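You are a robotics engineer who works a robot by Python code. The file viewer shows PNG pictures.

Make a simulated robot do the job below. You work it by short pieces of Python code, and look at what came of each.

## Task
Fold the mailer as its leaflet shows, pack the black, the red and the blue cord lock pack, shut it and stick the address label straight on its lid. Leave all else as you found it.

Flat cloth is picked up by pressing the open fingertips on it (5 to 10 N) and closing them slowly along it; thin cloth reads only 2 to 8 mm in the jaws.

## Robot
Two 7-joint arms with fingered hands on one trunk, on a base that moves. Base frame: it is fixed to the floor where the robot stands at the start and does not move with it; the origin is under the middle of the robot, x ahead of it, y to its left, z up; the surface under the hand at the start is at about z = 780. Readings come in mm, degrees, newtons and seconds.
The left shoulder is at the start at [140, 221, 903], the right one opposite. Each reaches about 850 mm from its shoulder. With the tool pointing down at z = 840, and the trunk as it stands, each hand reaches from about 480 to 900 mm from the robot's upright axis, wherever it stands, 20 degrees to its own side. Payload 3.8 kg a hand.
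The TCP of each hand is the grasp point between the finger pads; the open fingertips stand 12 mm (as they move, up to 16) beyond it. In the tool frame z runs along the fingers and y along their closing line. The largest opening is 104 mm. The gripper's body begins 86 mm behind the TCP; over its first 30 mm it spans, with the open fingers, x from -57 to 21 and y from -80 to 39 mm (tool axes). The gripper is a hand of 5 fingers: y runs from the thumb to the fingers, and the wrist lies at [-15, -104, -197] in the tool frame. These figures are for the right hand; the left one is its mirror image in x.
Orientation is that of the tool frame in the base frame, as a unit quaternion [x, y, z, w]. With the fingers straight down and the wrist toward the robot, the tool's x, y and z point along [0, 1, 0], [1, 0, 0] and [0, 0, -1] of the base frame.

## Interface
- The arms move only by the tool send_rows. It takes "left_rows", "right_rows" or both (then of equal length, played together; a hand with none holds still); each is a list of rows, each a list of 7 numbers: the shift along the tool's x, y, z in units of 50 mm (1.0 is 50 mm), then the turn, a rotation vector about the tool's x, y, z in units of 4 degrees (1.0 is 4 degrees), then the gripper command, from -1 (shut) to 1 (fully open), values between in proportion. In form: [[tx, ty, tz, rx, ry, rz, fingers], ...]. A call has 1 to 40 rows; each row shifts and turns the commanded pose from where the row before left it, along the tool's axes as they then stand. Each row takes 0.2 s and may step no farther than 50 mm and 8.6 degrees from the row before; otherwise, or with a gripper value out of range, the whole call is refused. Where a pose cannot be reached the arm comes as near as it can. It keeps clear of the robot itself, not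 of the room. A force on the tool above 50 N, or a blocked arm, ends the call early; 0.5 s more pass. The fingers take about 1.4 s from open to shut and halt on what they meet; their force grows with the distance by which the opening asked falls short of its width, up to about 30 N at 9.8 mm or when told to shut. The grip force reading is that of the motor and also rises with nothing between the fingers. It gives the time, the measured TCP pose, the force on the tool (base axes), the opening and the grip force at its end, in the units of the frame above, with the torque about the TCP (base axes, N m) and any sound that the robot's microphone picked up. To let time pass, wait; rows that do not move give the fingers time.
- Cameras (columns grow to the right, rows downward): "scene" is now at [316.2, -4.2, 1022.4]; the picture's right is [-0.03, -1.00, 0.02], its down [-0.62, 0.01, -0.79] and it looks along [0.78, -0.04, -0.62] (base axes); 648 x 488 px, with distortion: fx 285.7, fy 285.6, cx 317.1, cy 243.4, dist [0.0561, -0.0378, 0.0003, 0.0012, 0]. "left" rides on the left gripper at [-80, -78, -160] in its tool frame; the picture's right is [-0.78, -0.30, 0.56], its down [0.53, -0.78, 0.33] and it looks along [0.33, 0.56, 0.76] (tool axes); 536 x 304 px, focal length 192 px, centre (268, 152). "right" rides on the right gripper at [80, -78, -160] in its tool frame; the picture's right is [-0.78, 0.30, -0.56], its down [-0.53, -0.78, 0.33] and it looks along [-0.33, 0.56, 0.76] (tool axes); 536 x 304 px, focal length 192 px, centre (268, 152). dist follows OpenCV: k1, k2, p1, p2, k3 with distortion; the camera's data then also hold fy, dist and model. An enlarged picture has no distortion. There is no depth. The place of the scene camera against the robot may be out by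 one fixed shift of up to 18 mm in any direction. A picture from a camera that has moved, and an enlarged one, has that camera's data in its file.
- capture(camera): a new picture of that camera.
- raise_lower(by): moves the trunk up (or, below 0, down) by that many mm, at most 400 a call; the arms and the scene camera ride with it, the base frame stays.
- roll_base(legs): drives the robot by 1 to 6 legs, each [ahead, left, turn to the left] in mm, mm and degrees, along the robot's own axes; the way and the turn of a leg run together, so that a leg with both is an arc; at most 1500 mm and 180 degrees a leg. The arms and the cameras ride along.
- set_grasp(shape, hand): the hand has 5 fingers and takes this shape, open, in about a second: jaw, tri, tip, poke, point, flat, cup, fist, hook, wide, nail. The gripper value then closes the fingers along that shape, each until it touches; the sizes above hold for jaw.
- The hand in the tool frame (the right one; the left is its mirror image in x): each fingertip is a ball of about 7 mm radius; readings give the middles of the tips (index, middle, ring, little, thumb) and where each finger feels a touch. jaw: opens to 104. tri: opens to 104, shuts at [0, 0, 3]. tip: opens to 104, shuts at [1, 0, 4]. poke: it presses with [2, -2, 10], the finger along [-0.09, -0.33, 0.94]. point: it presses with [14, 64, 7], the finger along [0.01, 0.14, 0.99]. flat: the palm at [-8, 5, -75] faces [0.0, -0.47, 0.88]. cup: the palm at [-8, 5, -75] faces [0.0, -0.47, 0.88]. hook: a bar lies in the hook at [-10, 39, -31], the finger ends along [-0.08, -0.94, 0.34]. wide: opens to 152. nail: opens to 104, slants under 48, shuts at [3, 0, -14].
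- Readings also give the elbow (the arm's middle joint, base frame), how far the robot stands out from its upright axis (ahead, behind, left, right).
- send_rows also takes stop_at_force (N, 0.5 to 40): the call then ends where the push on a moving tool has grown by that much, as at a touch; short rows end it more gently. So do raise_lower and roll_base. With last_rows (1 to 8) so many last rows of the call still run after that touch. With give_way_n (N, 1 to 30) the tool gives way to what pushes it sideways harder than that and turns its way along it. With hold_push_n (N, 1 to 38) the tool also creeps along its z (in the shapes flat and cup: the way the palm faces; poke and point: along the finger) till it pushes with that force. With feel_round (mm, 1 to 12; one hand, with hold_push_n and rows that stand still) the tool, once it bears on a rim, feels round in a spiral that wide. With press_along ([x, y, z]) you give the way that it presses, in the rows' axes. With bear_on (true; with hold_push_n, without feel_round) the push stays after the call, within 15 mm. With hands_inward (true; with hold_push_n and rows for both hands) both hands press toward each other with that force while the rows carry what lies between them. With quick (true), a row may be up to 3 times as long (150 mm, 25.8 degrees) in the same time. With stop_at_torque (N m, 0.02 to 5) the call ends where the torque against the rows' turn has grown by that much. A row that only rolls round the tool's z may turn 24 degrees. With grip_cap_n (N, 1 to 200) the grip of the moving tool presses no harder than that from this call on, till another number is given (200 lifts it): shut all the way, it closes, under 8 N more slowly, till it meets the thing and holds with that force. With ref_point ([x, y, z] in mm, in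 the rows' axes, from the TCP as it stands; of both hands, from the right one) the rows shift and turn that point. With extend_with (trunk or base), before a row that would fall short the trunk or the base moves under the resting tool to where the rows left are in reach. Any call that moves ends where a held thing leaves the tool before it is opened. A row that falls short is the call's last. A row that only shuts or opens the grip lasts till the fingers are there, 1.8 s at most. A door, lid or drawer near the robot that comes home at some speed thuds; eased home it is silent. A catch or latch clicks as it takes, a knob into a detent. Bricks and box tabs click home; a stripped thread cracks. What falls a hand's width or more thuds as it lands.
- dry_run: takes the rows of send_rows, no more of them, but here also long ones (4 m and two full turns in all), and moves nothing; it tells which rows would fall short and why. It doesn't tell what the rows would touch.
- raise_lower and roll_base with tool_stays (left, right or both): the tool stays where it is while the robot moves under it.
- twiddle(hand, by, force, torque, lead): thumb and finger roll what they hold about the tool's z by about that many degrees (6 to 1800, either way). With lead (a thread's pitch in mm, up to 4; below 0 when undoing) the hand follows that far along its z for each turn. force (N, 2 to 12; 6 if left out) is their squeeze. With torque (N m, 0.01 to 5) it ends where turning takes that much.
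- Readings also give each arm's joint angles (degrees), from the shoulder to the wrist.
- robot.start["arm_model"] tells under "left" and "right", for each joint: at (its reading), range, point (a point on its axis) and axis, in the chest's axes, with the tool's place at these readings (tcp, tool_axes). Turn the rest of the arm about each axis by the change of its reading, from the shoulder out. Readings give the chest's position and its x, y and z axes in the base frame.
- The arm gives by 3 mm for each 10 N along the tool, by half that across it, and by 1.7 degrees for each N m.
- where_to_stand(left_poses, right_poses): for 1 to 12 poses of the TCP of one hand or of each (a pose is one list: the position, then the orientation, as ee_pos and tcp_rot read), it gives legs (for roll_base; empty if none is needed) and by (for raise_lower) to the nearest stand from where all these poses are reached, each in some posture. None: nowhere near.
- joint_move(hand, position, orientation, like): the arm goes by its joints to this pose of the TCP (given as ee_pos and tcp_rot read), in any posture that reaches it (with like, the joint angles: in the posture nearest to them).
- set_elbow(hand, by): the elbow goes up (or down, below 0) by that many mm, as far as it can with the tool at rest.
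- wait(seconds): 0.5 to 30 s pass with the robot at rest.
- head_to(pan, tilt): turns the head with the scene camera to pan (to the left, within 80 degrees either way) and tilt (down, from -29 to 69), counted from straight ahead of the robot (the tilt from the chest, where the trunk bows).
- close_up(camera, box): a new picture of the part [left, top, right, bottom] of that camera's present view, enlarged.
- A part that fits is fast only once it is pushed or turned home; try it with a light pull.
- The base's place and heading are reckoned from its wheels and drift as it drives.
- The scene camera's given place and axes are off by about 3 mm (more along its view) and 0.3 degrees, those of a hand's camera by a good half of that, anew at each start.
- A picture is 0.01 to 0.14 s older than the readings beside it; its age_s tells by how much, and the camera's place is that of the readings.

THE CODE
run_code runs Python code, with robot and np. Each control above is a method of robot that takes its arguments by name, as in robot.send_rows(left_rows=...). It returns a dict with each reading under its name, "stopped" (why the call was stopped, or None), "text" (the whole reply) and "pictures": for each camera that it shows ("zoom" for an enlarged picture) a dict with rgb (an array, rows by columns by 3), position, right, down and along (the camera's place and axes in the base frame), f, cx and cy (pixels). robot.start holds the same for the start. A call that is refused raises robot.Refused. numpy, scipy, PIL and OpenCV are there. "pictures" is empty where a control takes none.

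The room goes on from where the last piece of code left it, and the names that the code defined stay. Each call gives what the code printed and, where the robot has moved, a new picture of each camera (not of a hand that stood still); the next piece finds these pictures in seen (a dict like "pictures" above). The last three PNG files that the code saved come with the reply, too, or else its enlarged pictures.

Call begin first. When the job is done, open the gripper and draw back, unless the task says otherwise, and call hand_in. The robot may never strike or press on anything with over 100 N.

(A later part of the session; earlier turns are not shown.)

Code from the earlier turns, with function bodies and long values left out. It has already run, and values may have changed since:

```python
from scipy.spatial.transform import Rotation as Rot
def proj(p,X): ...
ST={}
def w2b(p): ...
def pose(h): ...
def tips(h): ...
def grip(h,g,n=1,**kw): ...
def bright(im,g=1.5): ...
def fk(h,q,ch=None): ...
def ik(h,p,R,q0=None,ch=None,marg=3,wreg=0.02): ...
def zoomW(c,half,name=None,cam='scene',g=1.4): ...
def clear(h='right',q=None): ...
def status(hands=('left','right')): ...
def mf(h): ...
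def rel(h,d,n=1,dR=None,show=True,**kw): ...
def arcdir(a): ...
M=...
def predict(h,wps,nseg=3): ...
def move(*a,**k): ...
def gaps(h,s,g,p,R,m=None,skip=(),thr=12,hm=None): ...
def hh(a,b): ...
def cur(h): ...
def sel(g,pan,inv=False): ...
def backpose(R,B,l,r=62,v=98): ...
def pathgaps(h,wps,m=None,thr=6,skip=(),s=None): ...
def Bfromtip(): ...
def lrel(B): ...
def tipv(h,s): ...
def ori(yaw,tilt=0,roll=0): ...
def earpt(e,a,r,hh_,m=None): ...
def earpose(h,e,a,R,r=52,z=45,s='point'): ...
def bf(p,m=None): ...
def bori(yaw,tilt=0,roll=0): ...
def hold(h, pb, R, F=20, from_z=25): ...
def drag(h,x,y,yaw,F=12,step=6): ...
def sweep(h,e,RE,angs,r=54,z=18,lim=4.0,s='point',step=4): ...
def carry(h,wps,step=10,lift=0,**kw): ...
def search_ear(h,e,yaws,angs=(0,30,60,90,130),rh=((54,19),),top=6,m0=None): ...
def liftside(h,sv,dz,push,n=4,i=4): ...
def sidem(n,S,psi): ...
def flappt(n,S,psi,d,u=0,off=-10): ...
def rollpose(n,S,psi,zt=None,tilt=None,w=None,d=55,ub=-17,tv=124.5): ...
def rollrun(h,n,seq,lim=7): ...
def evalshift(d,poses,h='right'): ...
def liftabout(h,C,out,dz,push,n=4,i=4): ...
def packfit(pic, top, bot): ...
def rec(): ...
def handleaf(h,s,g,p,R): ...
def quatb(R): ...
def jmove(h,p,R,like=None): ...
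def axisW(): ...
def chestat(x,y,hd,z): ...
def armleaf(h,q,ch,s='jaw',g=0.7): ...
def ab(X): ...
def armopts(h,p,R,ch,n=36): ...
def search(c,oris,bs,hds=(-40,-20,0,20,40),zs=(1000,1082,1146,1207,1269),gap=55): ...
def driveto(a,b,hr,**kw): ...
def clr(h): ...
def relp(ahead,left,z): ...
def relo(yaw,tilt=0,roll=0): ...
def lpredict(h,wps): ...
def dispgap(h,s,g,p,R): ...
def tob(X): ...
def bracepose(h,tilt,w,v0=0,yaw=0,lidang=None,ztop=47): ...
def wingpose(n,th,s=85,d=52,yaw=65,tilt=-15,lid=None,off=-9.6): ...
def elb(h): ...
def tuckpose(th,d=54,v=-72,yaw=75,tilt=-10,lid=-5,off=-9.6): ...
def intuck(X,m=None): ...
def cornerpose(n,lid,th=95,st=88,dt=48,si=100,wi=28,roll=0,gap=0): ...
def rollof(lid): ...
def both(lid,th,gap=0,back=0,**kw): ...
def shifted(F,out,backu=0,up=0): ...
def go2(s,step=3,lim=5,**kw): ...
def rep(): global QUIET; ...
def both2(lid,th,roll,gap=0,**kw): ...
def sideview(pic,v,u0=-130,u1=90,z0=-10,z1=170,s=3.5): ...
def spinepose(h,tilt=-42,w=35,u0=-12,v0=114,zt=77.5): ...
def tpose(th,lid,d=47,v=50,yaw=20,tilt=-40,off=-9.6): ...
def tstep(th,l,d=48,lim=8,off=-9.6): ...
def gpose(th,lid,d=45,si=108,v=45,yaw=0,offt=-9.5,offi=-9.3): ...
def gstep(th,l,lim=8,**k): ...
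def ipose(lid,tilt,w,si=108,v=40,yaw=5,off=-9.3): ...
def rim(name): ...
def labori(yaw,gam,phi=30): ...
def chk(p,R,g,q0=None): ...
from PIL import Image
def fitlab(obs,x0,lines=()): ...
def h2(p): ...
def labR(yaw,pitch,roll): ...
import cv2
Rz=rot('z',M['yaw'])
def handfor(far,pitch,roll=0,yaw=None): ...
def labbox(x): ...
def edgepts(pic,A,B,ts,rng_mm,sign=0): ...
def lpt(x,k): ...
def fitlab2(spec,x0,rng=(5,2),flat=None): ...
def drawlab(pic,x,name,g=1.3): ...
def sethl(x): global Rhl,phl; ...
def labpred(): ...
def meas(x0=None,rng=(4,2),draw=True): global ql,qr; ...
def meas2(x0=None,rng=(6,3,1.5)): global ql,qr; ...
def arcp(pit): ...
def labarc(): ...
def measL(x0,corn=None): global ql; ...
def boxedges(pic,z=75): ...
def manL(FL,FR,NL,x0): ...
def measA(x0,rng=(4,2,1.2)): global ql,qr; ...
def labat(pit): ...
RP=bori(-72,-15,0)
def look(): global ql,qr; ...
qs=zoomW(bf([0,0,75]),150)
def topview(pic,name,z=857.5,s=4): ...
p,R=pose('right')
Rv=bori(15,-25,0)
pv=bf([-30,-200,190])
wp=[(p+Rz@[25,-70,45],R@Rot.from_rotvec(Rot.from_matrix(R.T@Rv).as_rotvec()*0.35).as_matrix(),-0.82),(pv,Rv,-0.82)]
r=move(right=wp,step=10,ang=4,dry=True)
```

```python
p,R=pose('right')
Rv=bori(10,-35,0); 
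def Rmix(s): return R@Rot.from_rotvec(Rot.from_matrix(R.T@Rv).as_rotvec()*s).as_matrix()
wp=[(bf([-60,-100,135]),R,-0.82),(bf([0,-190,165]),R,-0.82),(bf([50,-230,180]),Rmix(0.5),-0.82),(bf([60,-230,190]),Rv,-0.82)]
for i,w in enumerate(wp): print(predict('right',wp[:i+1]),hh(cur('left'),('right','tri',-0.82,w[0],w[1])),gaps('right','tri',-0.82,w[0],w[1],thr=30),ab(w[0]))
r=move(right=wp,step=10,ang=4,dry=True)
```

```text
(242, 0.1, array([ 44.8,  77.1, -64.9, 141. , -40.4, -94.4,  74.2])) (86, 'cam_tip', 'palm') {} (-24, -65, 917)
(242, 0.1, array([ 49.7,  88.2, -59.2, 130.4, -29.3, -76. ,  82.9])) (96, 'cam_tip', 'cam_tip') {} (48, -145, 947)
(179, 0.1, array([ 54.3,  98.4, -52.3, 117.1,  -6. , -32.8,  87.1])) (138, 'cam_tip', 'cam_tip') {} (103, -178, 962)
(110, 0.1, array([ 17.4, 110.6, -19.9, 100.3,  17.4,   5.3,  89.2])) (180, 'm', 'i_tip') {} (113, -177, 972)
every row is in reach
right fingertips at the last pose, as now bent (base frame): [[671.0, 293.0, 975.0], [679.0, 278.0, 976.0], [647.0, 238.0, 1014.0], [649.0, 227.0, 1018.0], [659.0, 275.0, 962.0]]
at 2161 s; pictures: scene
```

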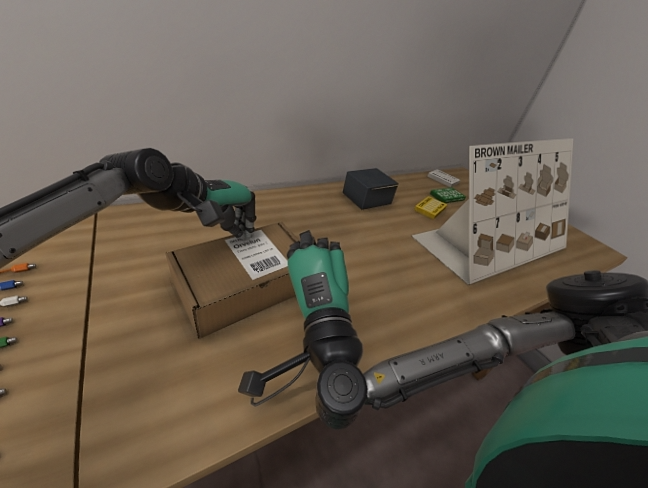

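```python
r=move(right=wp[:3],step=10,ang=3,stop_at_force=6); print(r['stopped'],clr('right'),elb('right'))
def pressat(u,v,N=10,Rr=None):
    Rr=RP if Rr is None else Rr
    p,R=pose('left'); up=np.r_[p[:2],782+100]
    move(left=[(up,R,-1)],step=4,show=False)
    move(left=[(bf([u,v,100]),Rr,-1),(bf([u,v,93]),Rr,-1)],step=8,ang=3,show=False)
    r=rel('left',[0,0,-10],10,stop_at_force=2,show=False); z0=tob(pose('left')[0])[2]
    r=rel('left',[0,0,0],14,hold_push_n=N,press=[0,0,-1],show=False)
    print((u,v),'touch z',round(z0,1),'end',tob(pose('left')[0]).round(1),'F',ST['left_mean force'],[l for l in r['text'].split('\n') if 'heard' in l],r['stopped'])
pressat(2,-21)
qs=zoomW(bf([0,0,75]),150); topview(qs,'a.png'); Image.fromarray(cv2.resize(bright(qs['rgb'],1.3),None,fx=2,fy=2,interpolation=cv2.INTER_CUBIC)).save('b.png')
```

```text
right tri p [  43.1 -199.8  962.4] F [-0.1  0.6  1. ] w 8.3 gf 0.1 idx [  56.5 -193.3  965.1] th [  36.9 -200.7  952.2] clr 180
None {'hand': 193, 'part': 'palm', 'upper': 318, 'fore': 199, 'elbow': (-402, -310, 1099)} (-399, -312, 1101)
STOPPED: stopped in row 7 (left hand): the force on the tool changed by as much as was asked; the commanded pose now lies on the row's line, as far along as the tool got
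  touch left t W[ 30.8  14.2 860.7]
(2, -21) touch z 85.3 end [  2.2 -20.5  85.6] F [-1.31, 1.6, 8.81] [] None
at 2179 s; pictures: scene, right, left, a.png, b.png
```

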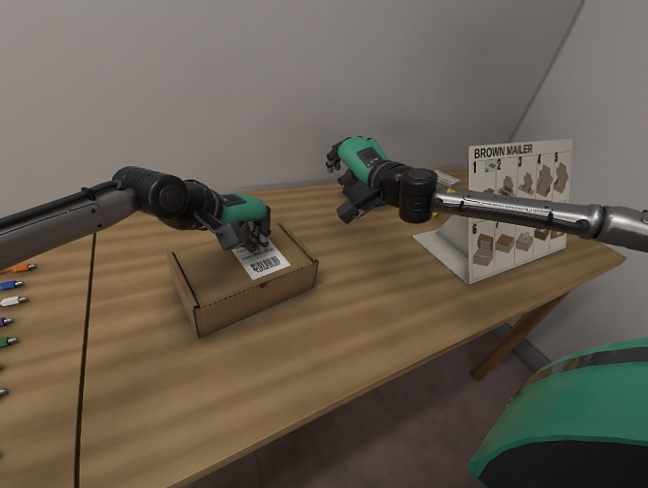

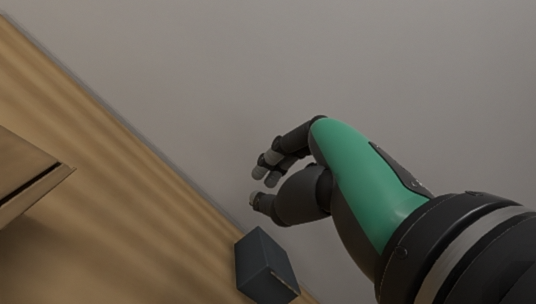

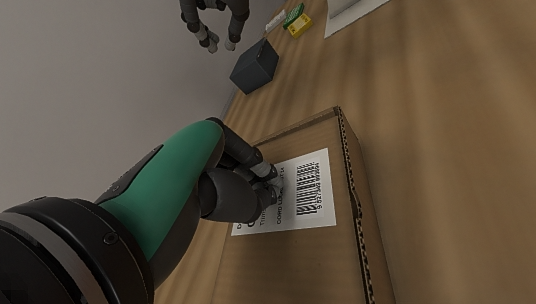

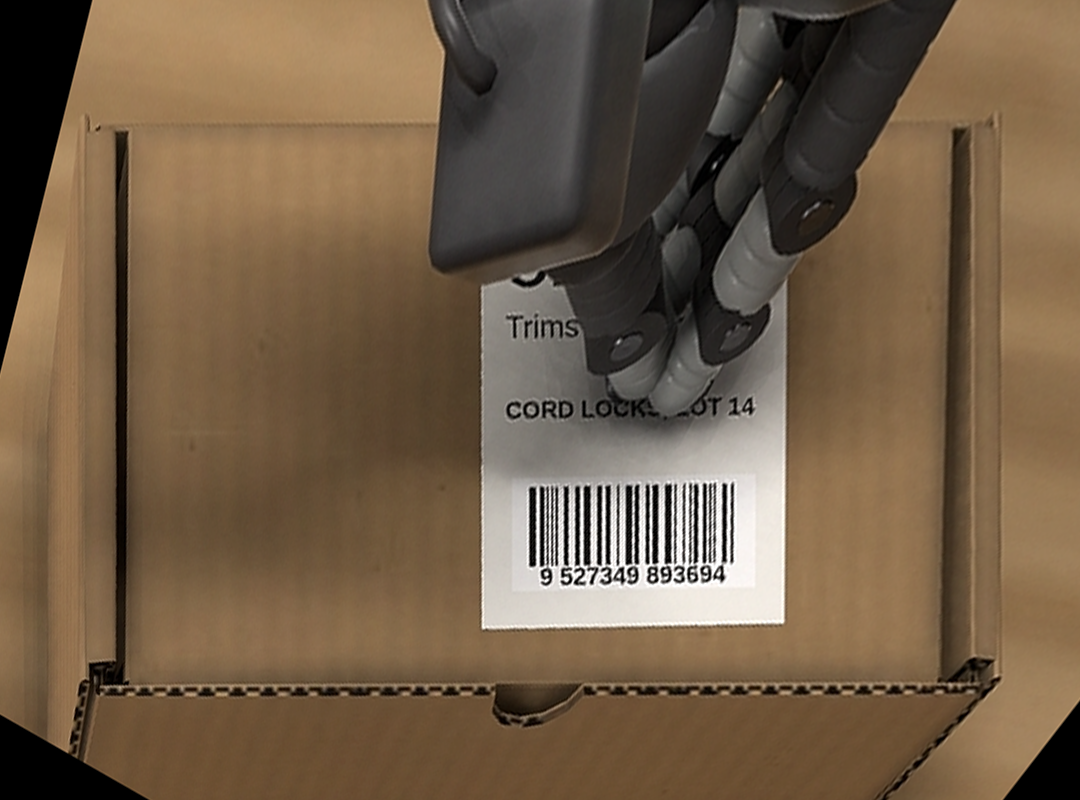

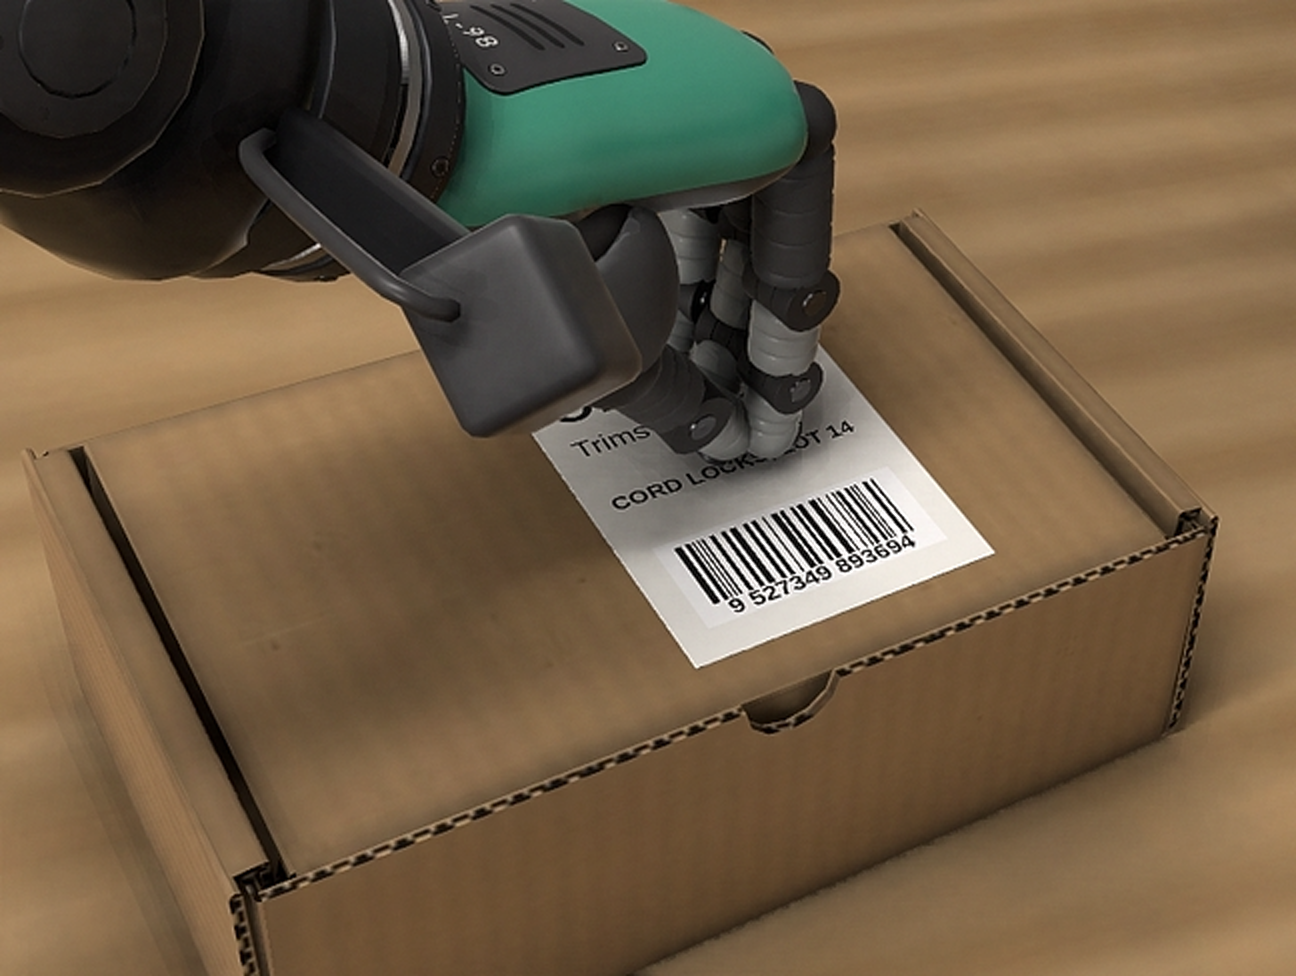

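```python
for u,v in [(-40,-21),(-40,3),(-40,-45),(2,-45),(2,3),(46,3),(46,-45)]:
    print(ik('left',bf([u,v,86]),RP)[1:],end=' ')
print()
for u,v in [(-40,-21),(-40,3),(-40,-45),(2,-45),(2,3),(46,3),(46,-45)]:
    pressat(u,v)
p,R=pose('left'); move(left=[(p+[0,0,20],R,-1),(bf([40,90,170]),R,-1)],step=10)
qs=zoomW(bf([0,0,75]),150); topview(qs,'a.png'); Image.fromarray(cv2.resize(bright(qs['rgb'],1.3),None,fx=2,fy=2,interpolation=cv2.INTER_CUBIC)).save('b.png')
```

```text
(0.0, 0.0) (0.0, 0.0) (0.0, 0.0) (0.0, 0.0) (0.0, 0.0) (0.0, 0.0) (0.0, 0.0) 
STOPPED: stopped in row 10 (left hand): the force on the tool changed by as much as was asked; the commanded pose now lies on the row's line, as far along as the tool go
  touch left t W[-11.3  20.4 859.3]
(-40, -21) touch z 85.2 end [-40.2 -20.3  84.3] F [-1.57, 1.2, 8.94] [] None
STOPPED: stopped in row 10 (left hand): the force on the tool changed by as much as was asked; the commanded pose now lies on the row's line, as far along as the tool go
  touch left t W[ -7.3  46.5 858.3]
(-40, 3) touch z 85.0 end [-41.    5.8  83.1] F [-1.04, 1.88, 9.15] [] None
STOPPED: stopped in row 10 (left hand): the force on the tool changed by as much as was asked; the commanded pose now lies on the row's line, as far along as the tool go
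  touch left t W[-15.2  -2.8 856.5]
(-40, -45) touch z 85.0 end [-40.2 -44.9  82.4] F [-0.71, 0.94, 8.84] [] None
STOPPED: stopped in row 9 (left hand): the force on the tool changed by as much as was asked; the commanded pose now lies on the row's line, as far along as the tool got
  touch left t W[ 26.  -11.5 860.7]
(2, -45) touch z 86.2 end [  2.6 -45.6  86.2] F [-0.54, 0.83, 9.06] [] None
STOPPED: stopped in row 9 (left hand): the force on the tool changed by as much as was asked; the commanded pose now lies on the row's line, as far along as the tool got
  touch left t W[ 33.4  37.6 860. ]
(2, 3) touch z 86.3 end [ 0.8  4.  85.9] F [-0.67, 0.99, 9.06] [] None
STOPPED: stopped in row 8 (left hand): the force on the tool changed by as much as was asked; the commanded pose now lies on the row's line, as far along as the tool got
  touch left t W[ 77.   30.2 862. ]
(46, 3) touch z 87.5 end [43.4  5.1 86.1] F [-0.31, 1.38, 9.27] [] None
STOPPED: stopped in row 8 (left hand): the force on the tool changed by as much as was asked; the commanded pose now lies on the row's line, as far along as the tool got
  touch left t W[ 71.8 -18.5 863.5]
(46, -45) touch z 87.6 end [ 46.6 -43.8  87.1] F [-0.38, 1.33, 9.01] [] None
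  left jaw p [ 90.9 115.2 945.3] F [ 0.9 -1.6  0. ] w 0.0 gf 7.9 idx [ 85.7 108.1 942. ] th [ 91.5 117.4 943.9]
at 2241 s; pictures: scene, left, a.png, b.png
```

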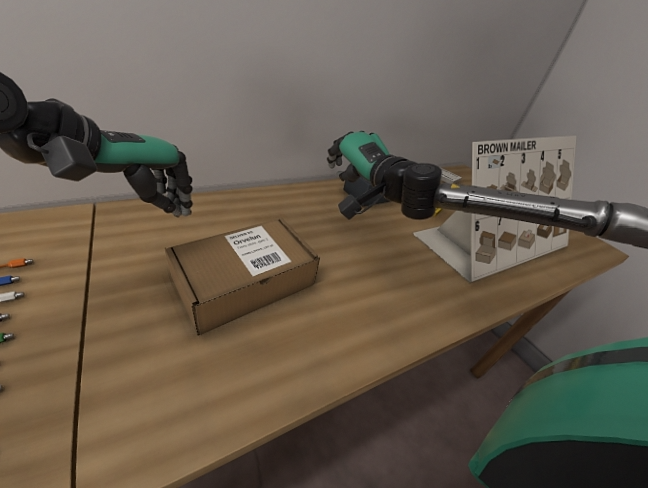

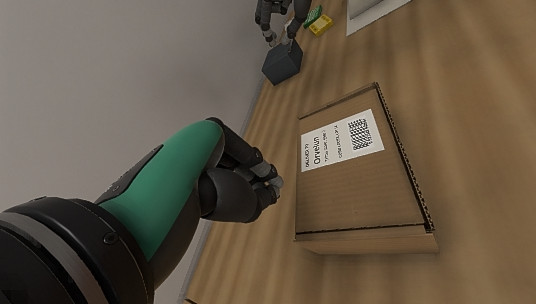

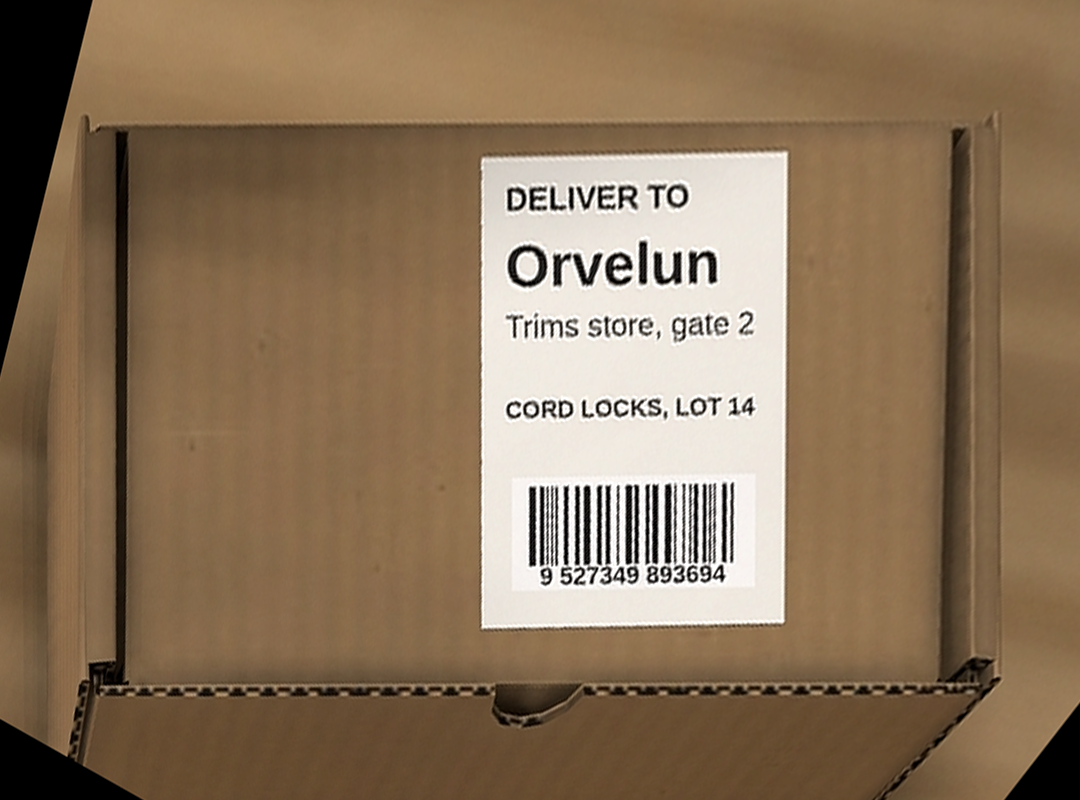

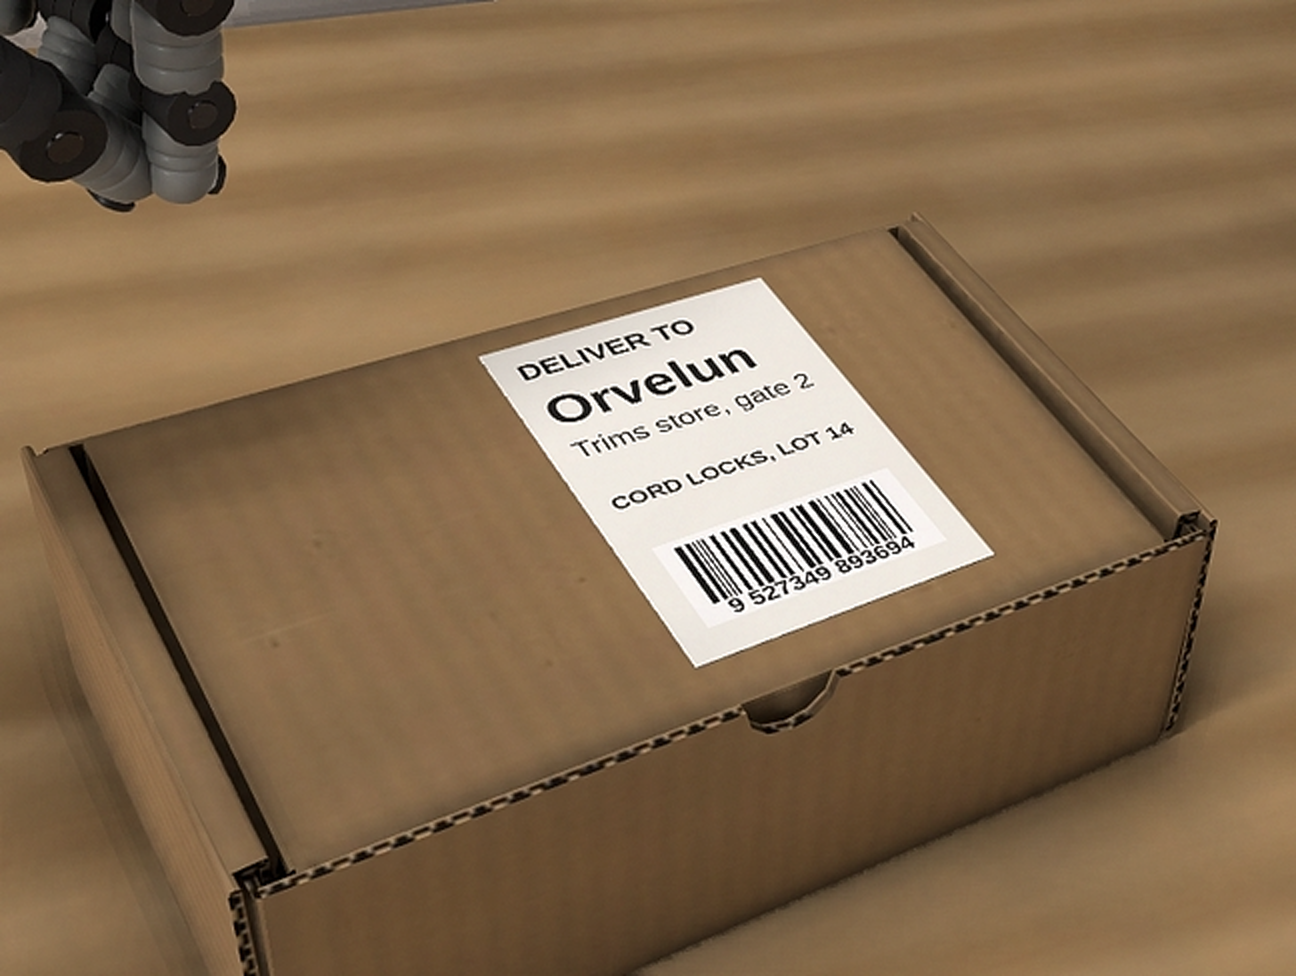

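```python
im0=topview(qs,'t0.png')
move(left=[(bf([0,-21,110]),RP,-1),(bf([0,-21,92]),RP,-1)],step=10,show=False)
r=rel('left',[0,0,-10],10,stop_at_force=1.5,show=False)
r=rel('left',[0,0,0],6,hold_push_n=2,press=[0,0,-1],show=False); print(tob(pose('left')[0]),ST['left_mean force'])
for i in range(2):
    r=rel('left',Rz@[0,4,0],8,hold_push_n=2,press=[0,0,-1],show=False); print(tob(pose('left')[0]),mf('left'),ST['left_contact_force'])
p,R=pose('left'); move(left=[(p+[0,0,20],R,-1)],step=4,show=False); move(left=[(bf([40,90,170]),R,-1)],step=10)
qs=zoomW(bf([0,0,75]),150); im1=topview(qs,'a.png')
def shift(a,b,box):
    x0,y0,x1,y1=box; A=cv2.cvtColor(a,cv2.COLOR_RGB2GRAY)[y0:y1,x0:x1]; B=cv2.cvtColor(b,cv2.COLOR_RGB2GRAY)[y0-45:y1+45,x0-45:x1+45]
    c=cv2.matchTemplate(B,A,cv2.TM_CCOEFF_NORMED); j,i=np.unravel_index(c.argmax(),c.shape); return ((i-45)/4,(j-45)/4,round(float(c.max()),2))
for nm,bx in dict(labeltop=(490,170,780,350),labelbot=(490,450,780,620),notch=(470,660,610,740),cornerFL=(60,620,180,740),cornerFR=(900,620,1020,740),cornerRL=(60,90,180,200),cornerRR=(910,90,1020,200)).items(): print(nm,shift(im0,im1,bx))
```

```text
STOPPED: stopped in row 9 (left hand): the force on the tool changed by as much as was asked; the commanded pose now lies on the row's line, as far along as the tool got
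[ -0.2 -23.2  85.5] [0.05, -0.32, 1.73]
[ -1.6 -19.4  85.2] [-0.1 -0.3  1.7] [-0.3, -1.1, 1.8]
[ -0.6 -13.7  85.2] [-0.1 -0.3  1.7] [-0.4, -1.3, 1.8]
  left jaw p [ 89.9 115.3 952.8] F [ 0.2  0.1 -0.2] w 0.0 gf 8.0 idx [ 84.6 108.2 949.5] th [ 90.5 117.5 951.4] 
labeltop (np.float64(0.0), np.float64(0.0), 0.95)
labelbot (np.float64(0.25), np.float64(0.0), 0.94)
notch (np.float64(0.0), np.float64(0.0), 0.99)
cornerFL (np.float64(0.0), np.float64(0.0), 0.99)
cornerFR (np.float64(0.25), np.float64(0.0), 0.99)
cornerRL (np.float64(0.0), np.float64(-0.25), 0.98)
cornerRR (np.float64(0.25), np.float64(-0.25), 0.99)
at 2256 s; pictures: scene, left, t0.png, a.png
```

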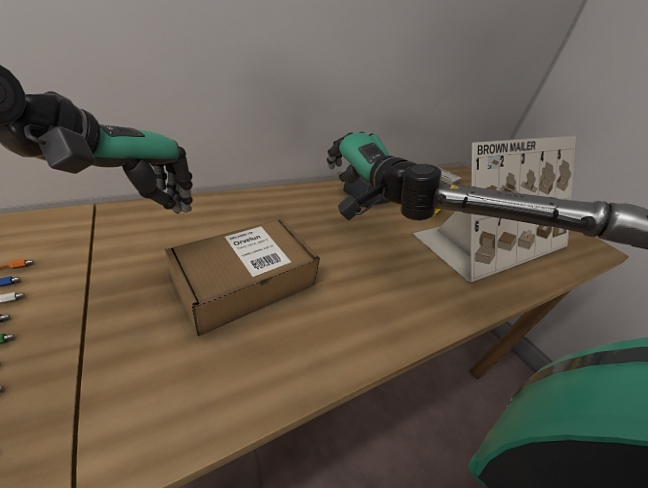

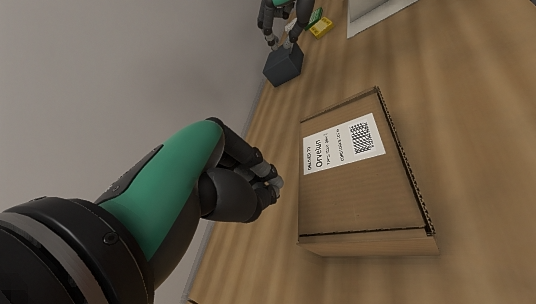

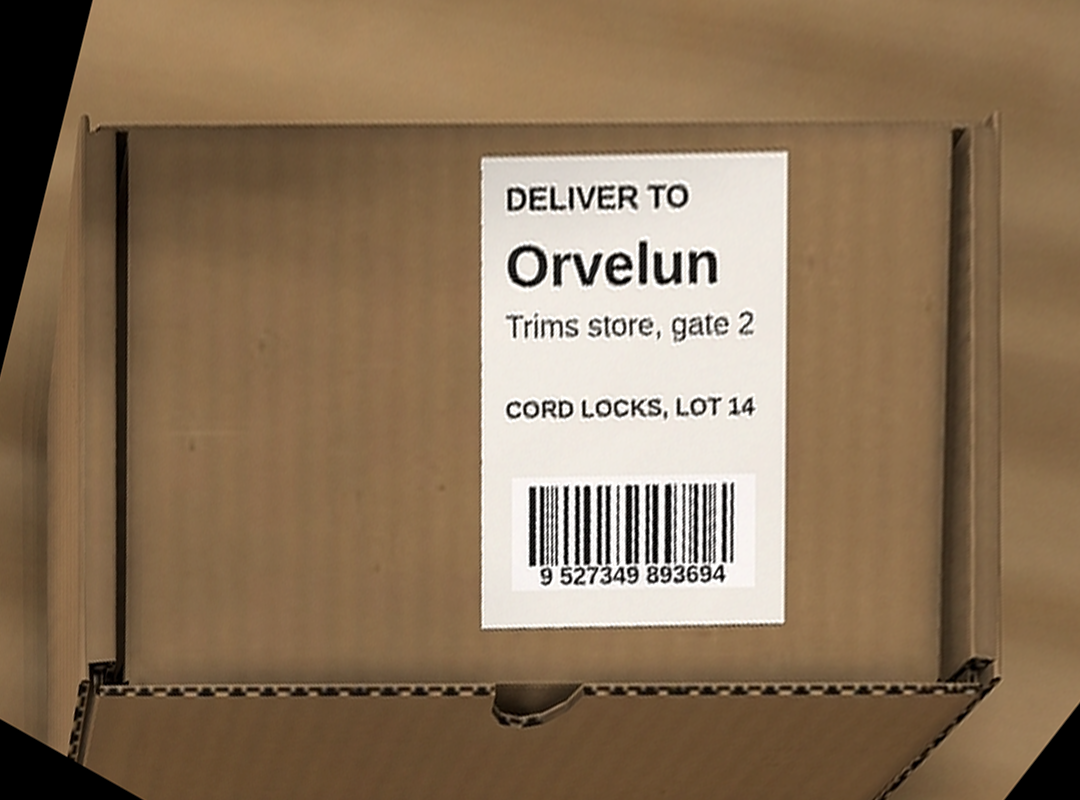

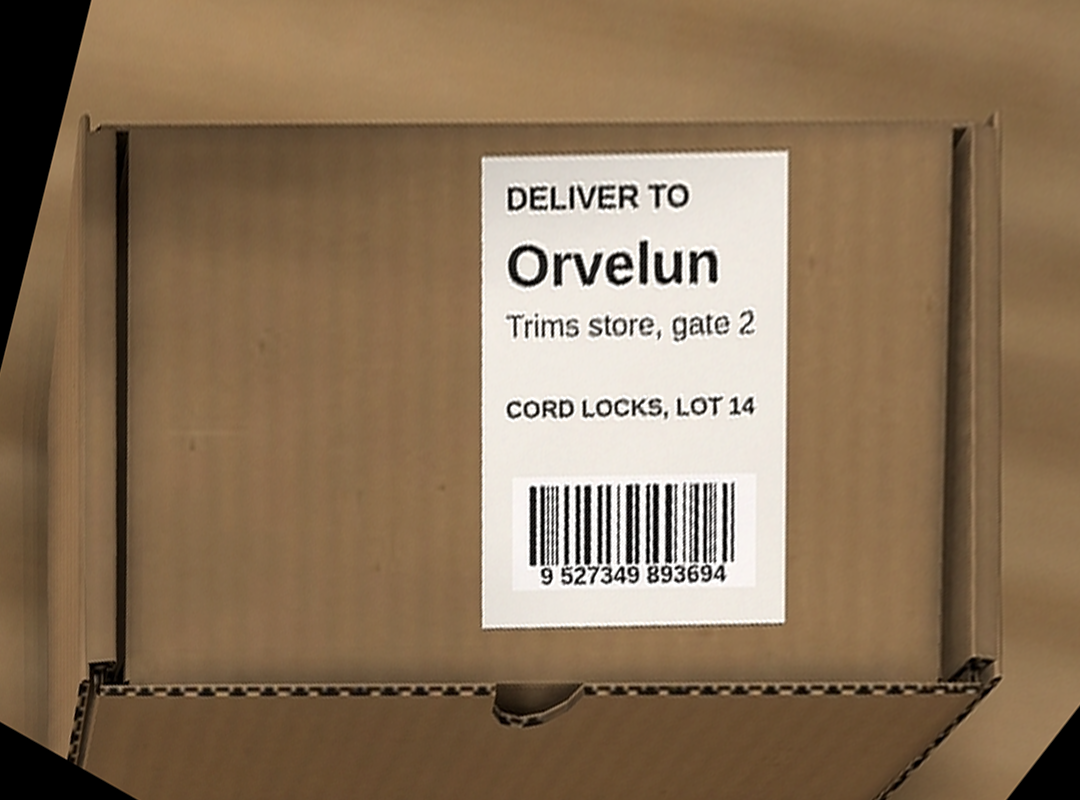

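```python
im0=im1
RV=bori(-45,0,0); gq=-0.3
print(ik('left',bf([-5,-15,88]),RV))
move(left=[(bf([-5,20,130]),RV,gq),(bf([-5,-15,105]),RV,gq),(bf([-5,-15,94]),RV,gq)],step=8,ang=4,show=False)
print([tob(t).round() for t in tips('left')])
r=rel('left',[0,0,-12],12,stop_at_force=1.5,show=False)
r=rel('left',[0,0,0],6,hold_push_n=2.2,press=[0,0,-1],show=False); print(tob(pose('left')[0]),ST['left_mean force'])
for i in range(2):
    r=rel('left',Rz@[0,4,0],8,hold_push_n=2.2,press=[0,0,-1],show=False); print(tob(pose('left')[0]),ST['left_contact_force'])
p,R=pose('left'); move(left=[(p+[0,0,20],R,gq)],step=4,show=False); move(left=[(bf([40,110,170]),R,gq)],step=10)
qs=zoomW(bf([0,0,75]),150); im1=topview(qs,'a.png')
BX=dict(labeltop=(490,170,780,350),labelbot=(490,450,780,620),notch=(470,660,610,740),cornerFL=(60,620,180,740),cornerFR=(900,620,1020,740),cornerRL=(60,90,180,200),cornerRR=(910,90,1020,200))
for nm,bx in BX.items(): print(nm,shift(im0,im1,bx))
```

```text
(array([106.8, -10.4, -94. ,  62.1,  76.1, -54.7,  32.2]), 0.0, 0.0)
[array([ 12., -38.,  88.]), array([ 24., -26.,  89.]), array([ 35., -15.,  91.]), array([ 48.,  -5., 104.]), array([-20.,   4.,  90.])]
STOPPED: stopped in row 10 (left hand): the force on the tool changed by as much as was asked; the commanded pose now lies on the row's line, as far along as the tool go
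  touch left i W[ 33.7  -8.2 856.5] m W[ 49.9   6.4 857. ]
  touch left i W[ 35.3  -8.5 855.5] m W[ 53.7   9.5 855.8]
[ -3.6 -15.   85.5] [0.27, 0.36, 1.75]
  touch left m W[ 50.6   9.7 857. ]
[ -4.4 -11.2  87.3] [1.0, 0.7, 3.5]
  touch left i W[ 34.2   1.8 856.2] m W[ 51.2  15.2 856.9]
[-5.3 -6.3 86.4] [0.5, -1.0, 2.9]
  left jaw p [ 93.1 134.2 951.3] F [-0.3 -0.5 -0.4] w 35.7 gf 0.0 idx [102.6 111.1 946.8] th [ 78.5 156.4 948.7] 
labeltop (np.float64(0.0), np.float64(0.0), 0.97)
labelbot (np.float64(0.0), np.float64(0.0), 0.96)
notch (np.float64(0.0), np.float64(0.0), 0.99)
cornerFL (np.float64(0.0), np.float64(0.0), 0.99)
cornerFR (np.float64(0.0), np.float64(0.0), 0.99)
cornerRL (np.float64(0.25), np.float64(0.25), 0.91)
cornerRR (np.float64(0.0), np.float64(0.0), 0.98)
at 2273 s; pictures: scene, left, a.png
```

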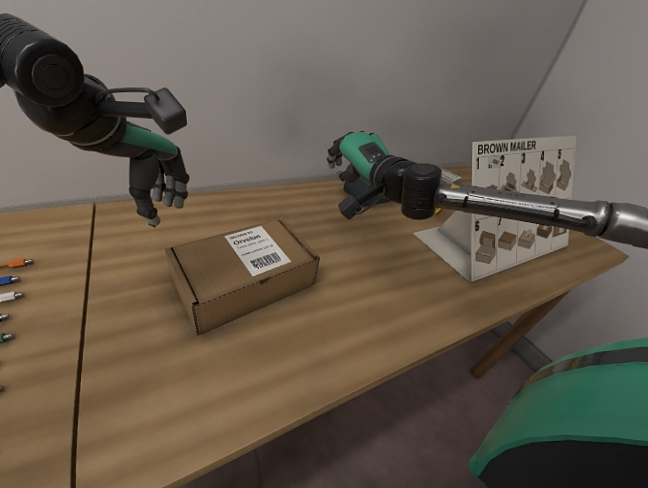

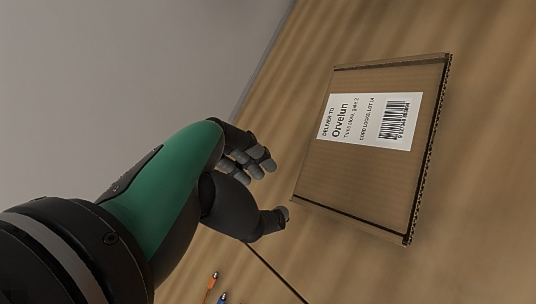

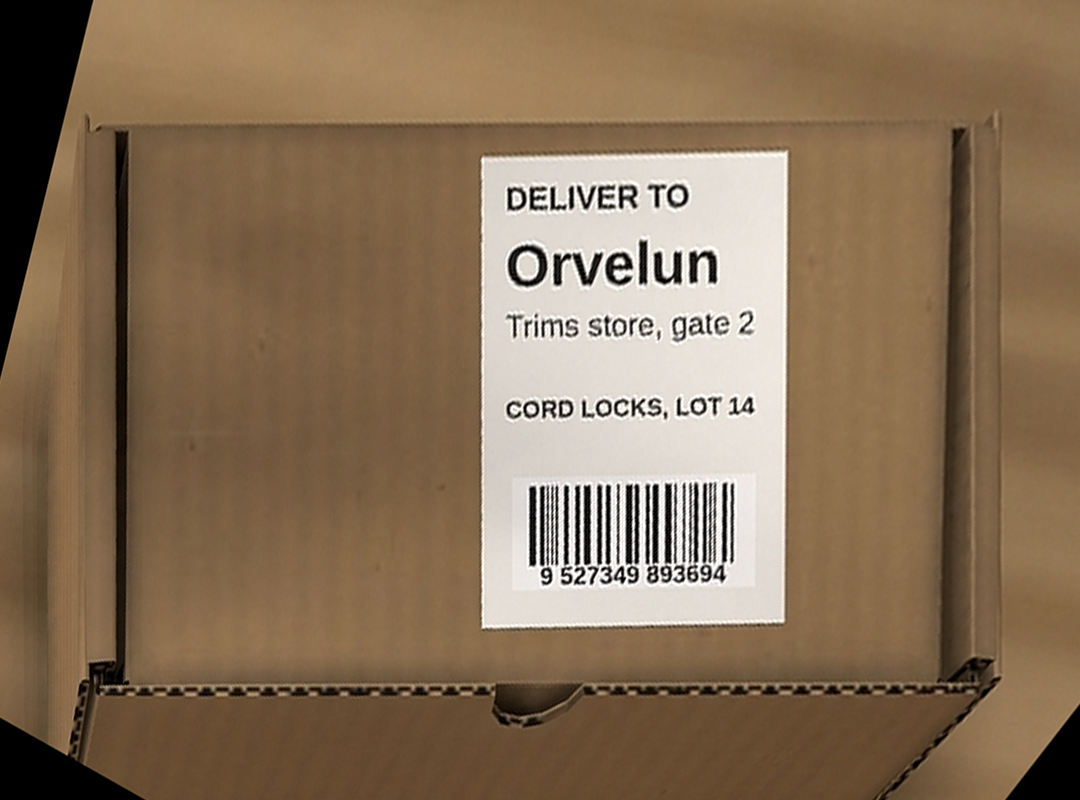

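```python
RT=bori(-15,-28,0)
TO=np.array([[-6,59,3],[11,59,4],[28,60,0],[43,57,-19],[0,-60,2.]])
def tcpfor(u,v,z): return bf([u,v,z])-RT@TO[1]
pt=tcpfor(-20,-20,82); print(tob(pt),[tob(pt+RT@t).round() for t in TO]); print(gaps('left','jaw',1,pt,RT,thr=20)); q,e1,e2=ik('left',pt,RT); print(q.round(),e1,e2,ab(fk('left',q)[2][3]))
wp=[(tcpfor(-20,40,190),RT,1),(tcpfor(-20,-20,160),RT,1),(tcpfor(-20,-20,92),RT,1)]
print(predict('left',wp)); print([hh(('left','jaw',1,w[0],w[1]),cur('right')) for w in wp],[gaps('left','jaw',1,w[0],w[1],thr=15) for w in wp])
r=move(left=wp,step=10,ang=4,dry=True)
```

```text
[-75.  -16.7  57.8] [array([-25., -36.,  83.]), array([-20., -20.,  82.]), array([-17.,  -3.,  86.]), array([-24.,  14., 101.]), array([-125.,   -3.,   28.])]
{'i/lid': 4.8, 'i_tip/lid': -1.2, 'l_tip/lid': 15.2, 'm/lid': 5.8, 'm_tip/lid': -1.2, 'r/lid': 8.9, 'r_tip/lid': 2.3}
[  94.  -10. -100.   92.   14.  -85.   96.] 0.0 0.0 (-235, 379, 1013)
(999, 0, array([  99.4,  -11.1, -101.9,   92.6,   19.5,  -83.8,   99.1]))
[(115, 'i', 'cam_tip'), (55, 'i', 'cam_tip'), (70, 'palm', 'cam_tip')] [{}, {}, {'i/lid': 14.8, 'i_tip/lid': 8.8, 'm_tip/lid': 8.8, 'r_tip/lid': 12.3}]
every row is in reach
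left fingertips at the last pose, as now bent (base frame): [[487.0, 422.0, 858.0], [486.0, 439.0, 858.0], [482.0, 455.0, 861.0], [476.0, 470.0, 873.0], [441.0, 422.0, 835.0]]
at 2273 s; pictures: scene
```

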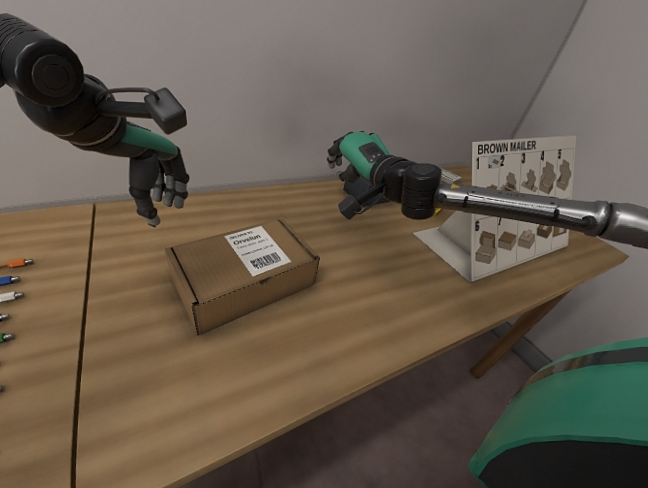

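```python
im0=im1
grip('left',1,2)
move(left=wp,step=10,ang=4,show=False,stop_at_force=6)
print([tob(t).round() for t in tips('left')])
r=rel('left',[0,0,-14],14,stop_at_force=1.5,show=False)
r=rel('left',[0,0,0],6,hold_push_n=2.5,press=[0,0,-1],show=False); print(tob(pose('left')[0]),ST['left_mean force'])
for i in range(2):
    r=rel('left',Rz@[0,-4,0],8,hold_push_n=2.5,press=[0,0,-1],show=False); print(tob(pose('left')[0]),ST['left_contact_force'])
zoomW(bf([-20,-20,80]),100,'b.png')
p,R=pose('left'); move(left=[(p+[0,0,20],R,1)],step=4,show=False); move(left=[(p+[0,0,95],R,1),(tcpfor(40,190,200),R,1)],step=10)
qs=zoomW(bf([0,0,75]),150); im1=topview(qs,'a.png')
for nm,bx in BX.items(): print(nm,shift(im0,im1,bx))
```

```text
left jaw p [ 93.1 134.2 951.2] F [-0.  -0.6  0. ] w 101.7 gf 0.1 idx [121.4  82.6 948.1] th [ 58.6 183.5 950.1] 
[array([-24., -37.,  93.]), array([-19., -21.,  92.]), array([-16.,  -4.,  96.]), array([-23.,  13., 112.]), array([-125.,   -4.,   39.])]
STOPPED: stopped in row 14 (left hand): the force on the tool changed by as much as was asked; the commanded pose now lies on the row's line, as far along as the tool go
  touch left m W[ 12.3  16.8 855.5]
  touch left i W[  4.2   2.1 856.4] m W[ 13.2  17.  855.3]
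[-74.3 -16.6  54. ] [-0.26, 0.18, 2.19]
  touch left m W[ 13.3  13.5 855.3]
[-74.9 -20.2  53.7] [-1.1, 1.4, 2.5]
  touch left m W[ 11.6   9.9 855.3]
[-74.5 -24.9  54.5] [-1.0, 2.0, 2.1]
  left jaw p [ 53.3 227.3 958.5] F [ 0.2 -0.2  0.8] w 101.3 gf 0.0 idx [ 98.  199.8 983.4] th [  5.7 248.9 928.7] 
labeltop (np.float64(0.0), np.float64(0.0), 0.97)
labelbot (np.float64(0.0), np.float64(0.0), 0.97)
notch (np.float64(0.0), np.float64(0.0), 0.99)
cornerFL (np.float64(0.0), np.float64(0.0), 0.99)
cornerFR (np.float64(0.0), np.float64(0.0), 0.99)
cornerRL (np.float64(0.75), np.float64(-5.0), 0.53)
cornerRR (np.float64(0.0), np.float64(0.0), 0.99)
at 2303 s; pictures: scene, left, b.png, a.png
```

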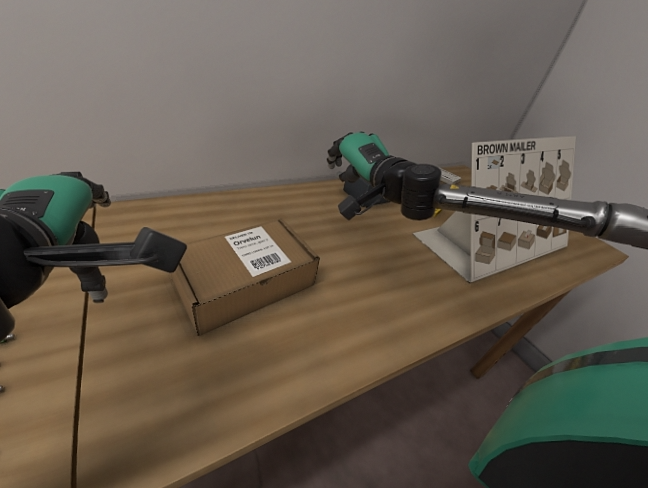

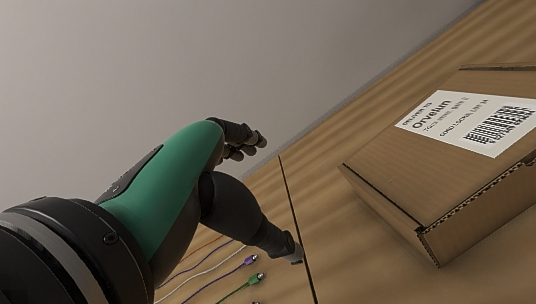

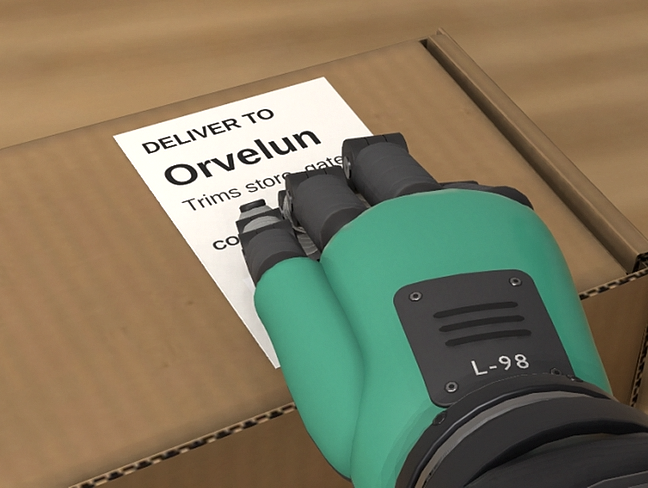

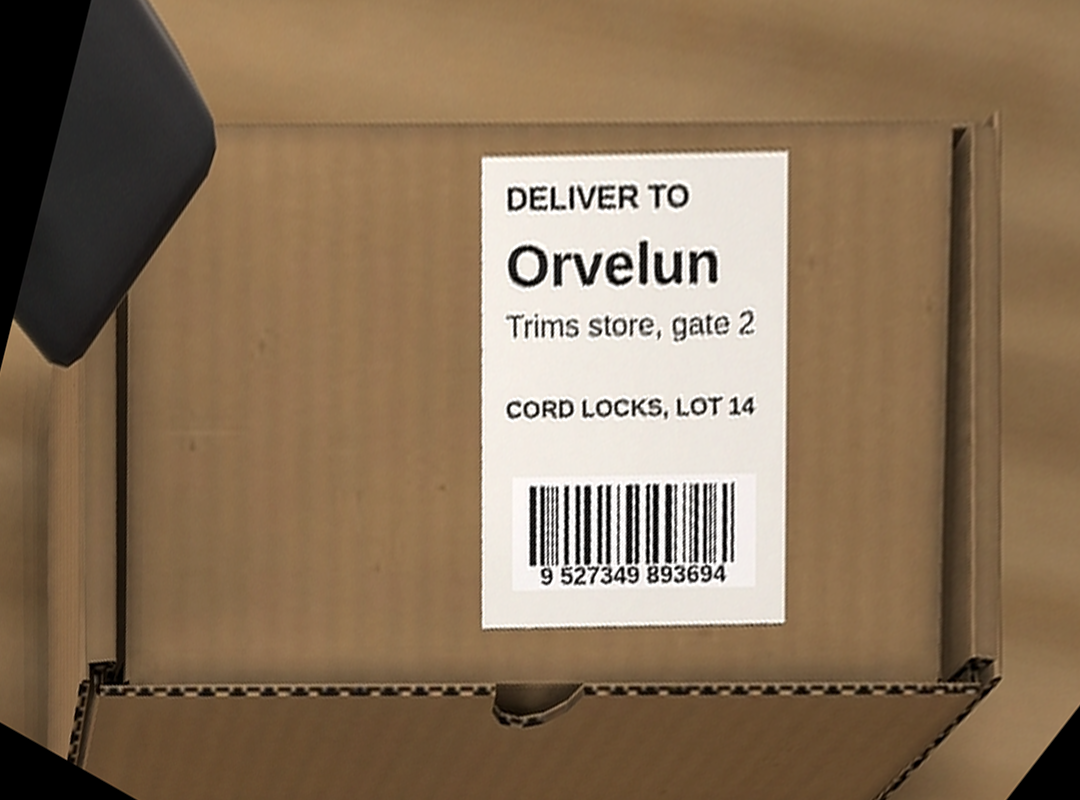

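```python
print(ST['right_joint angles'])
for yw,tl in[(30,-10),(45,-10),(60,-10),(45,-20),(60,-20),(75,-20)]:
    Rr=bori(yw,tl,0); pr=bf([-20,-110,88]); q,e1,e2=ik('right',pr,Rr)
    print(yw,tl,e1,e2,q.round(),ab(fk('right',q)[2][3]),clear('right',q),hh(('left','jaw',1,tcpfor(-20,-22,82),RT),('right','tri',-1,pr,Rr)),hh(('left','jaw',1,tcpfor(-20,-22,160),RT),('right','tri',-1,pr,Rr)))
```

```text
[52.6, 99.4, -50.1, 117.9, -5.9, -32.8, 87.9]
30 -10 0.0 0.0 [ 58.  92. -49. 112.  98. -39. -12.] (-378, -306, 1071) {'upper': 292, 'fore': 187, 'hand': 214, 'elbow': array([-454., -174., 1071.])} (46, 'i', 'i') (40, 'cam_tip', 'cam_tip')
45 -10 0.0 0.0 [ -4. 124.  -8. 104.  -3.  30. 100.] (-333, -251, 1208) {'upper': 332, 'fore': 164, 'hand': 198, 'elbow': array([-394., -135., 1208.])} (44, 'i', 'i') (40, 'i_tip', 'i')
60 -10 0.0 0.0 [-14. 124.  -1.  94.   0.  45.  87.] (-309, -242, 1199) {'upper': 313, 'fore': 146, 'hand': 190, 'elbow': array([-369., -135., 1199.])} (43, 'i', 'i') (39, 'i_tip', 'i')
45 -20 0.0 0.0 [ 48.  93. -43. 105. -44.  37. 123.] (-381, -306, 1074) {'upper': 295, 'fore': 142, 'hand': 181, 'elbow': array([-457., -173., 1074.])} (46, 'i', 'i') (47, 'i_tip', 'i')
60 -20 0.0 0.0 [ 63.  84. -54.  93. -42.  55. 110.] (-352, -297, 1046) {'upper': 261, 'fore': 118, 'hand': 170, 'elbow': array([-426., -174., 1046.])} (45, 'i', 'i') (47, 'i_tip', 'i')
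75 -20 0.0 0.0 [ 74.  76. -62.  81. -41.  73. 100.] (-314, -279, 1031) {'upper': 231, 'fore': 107, 'hand': 170, 'elbow': array([-385., -168., 1031.])} (46, 'i', 'i') (48, 'i_tip', 'm')
at 2303 s; pictures: none, as the robot has not moved
```

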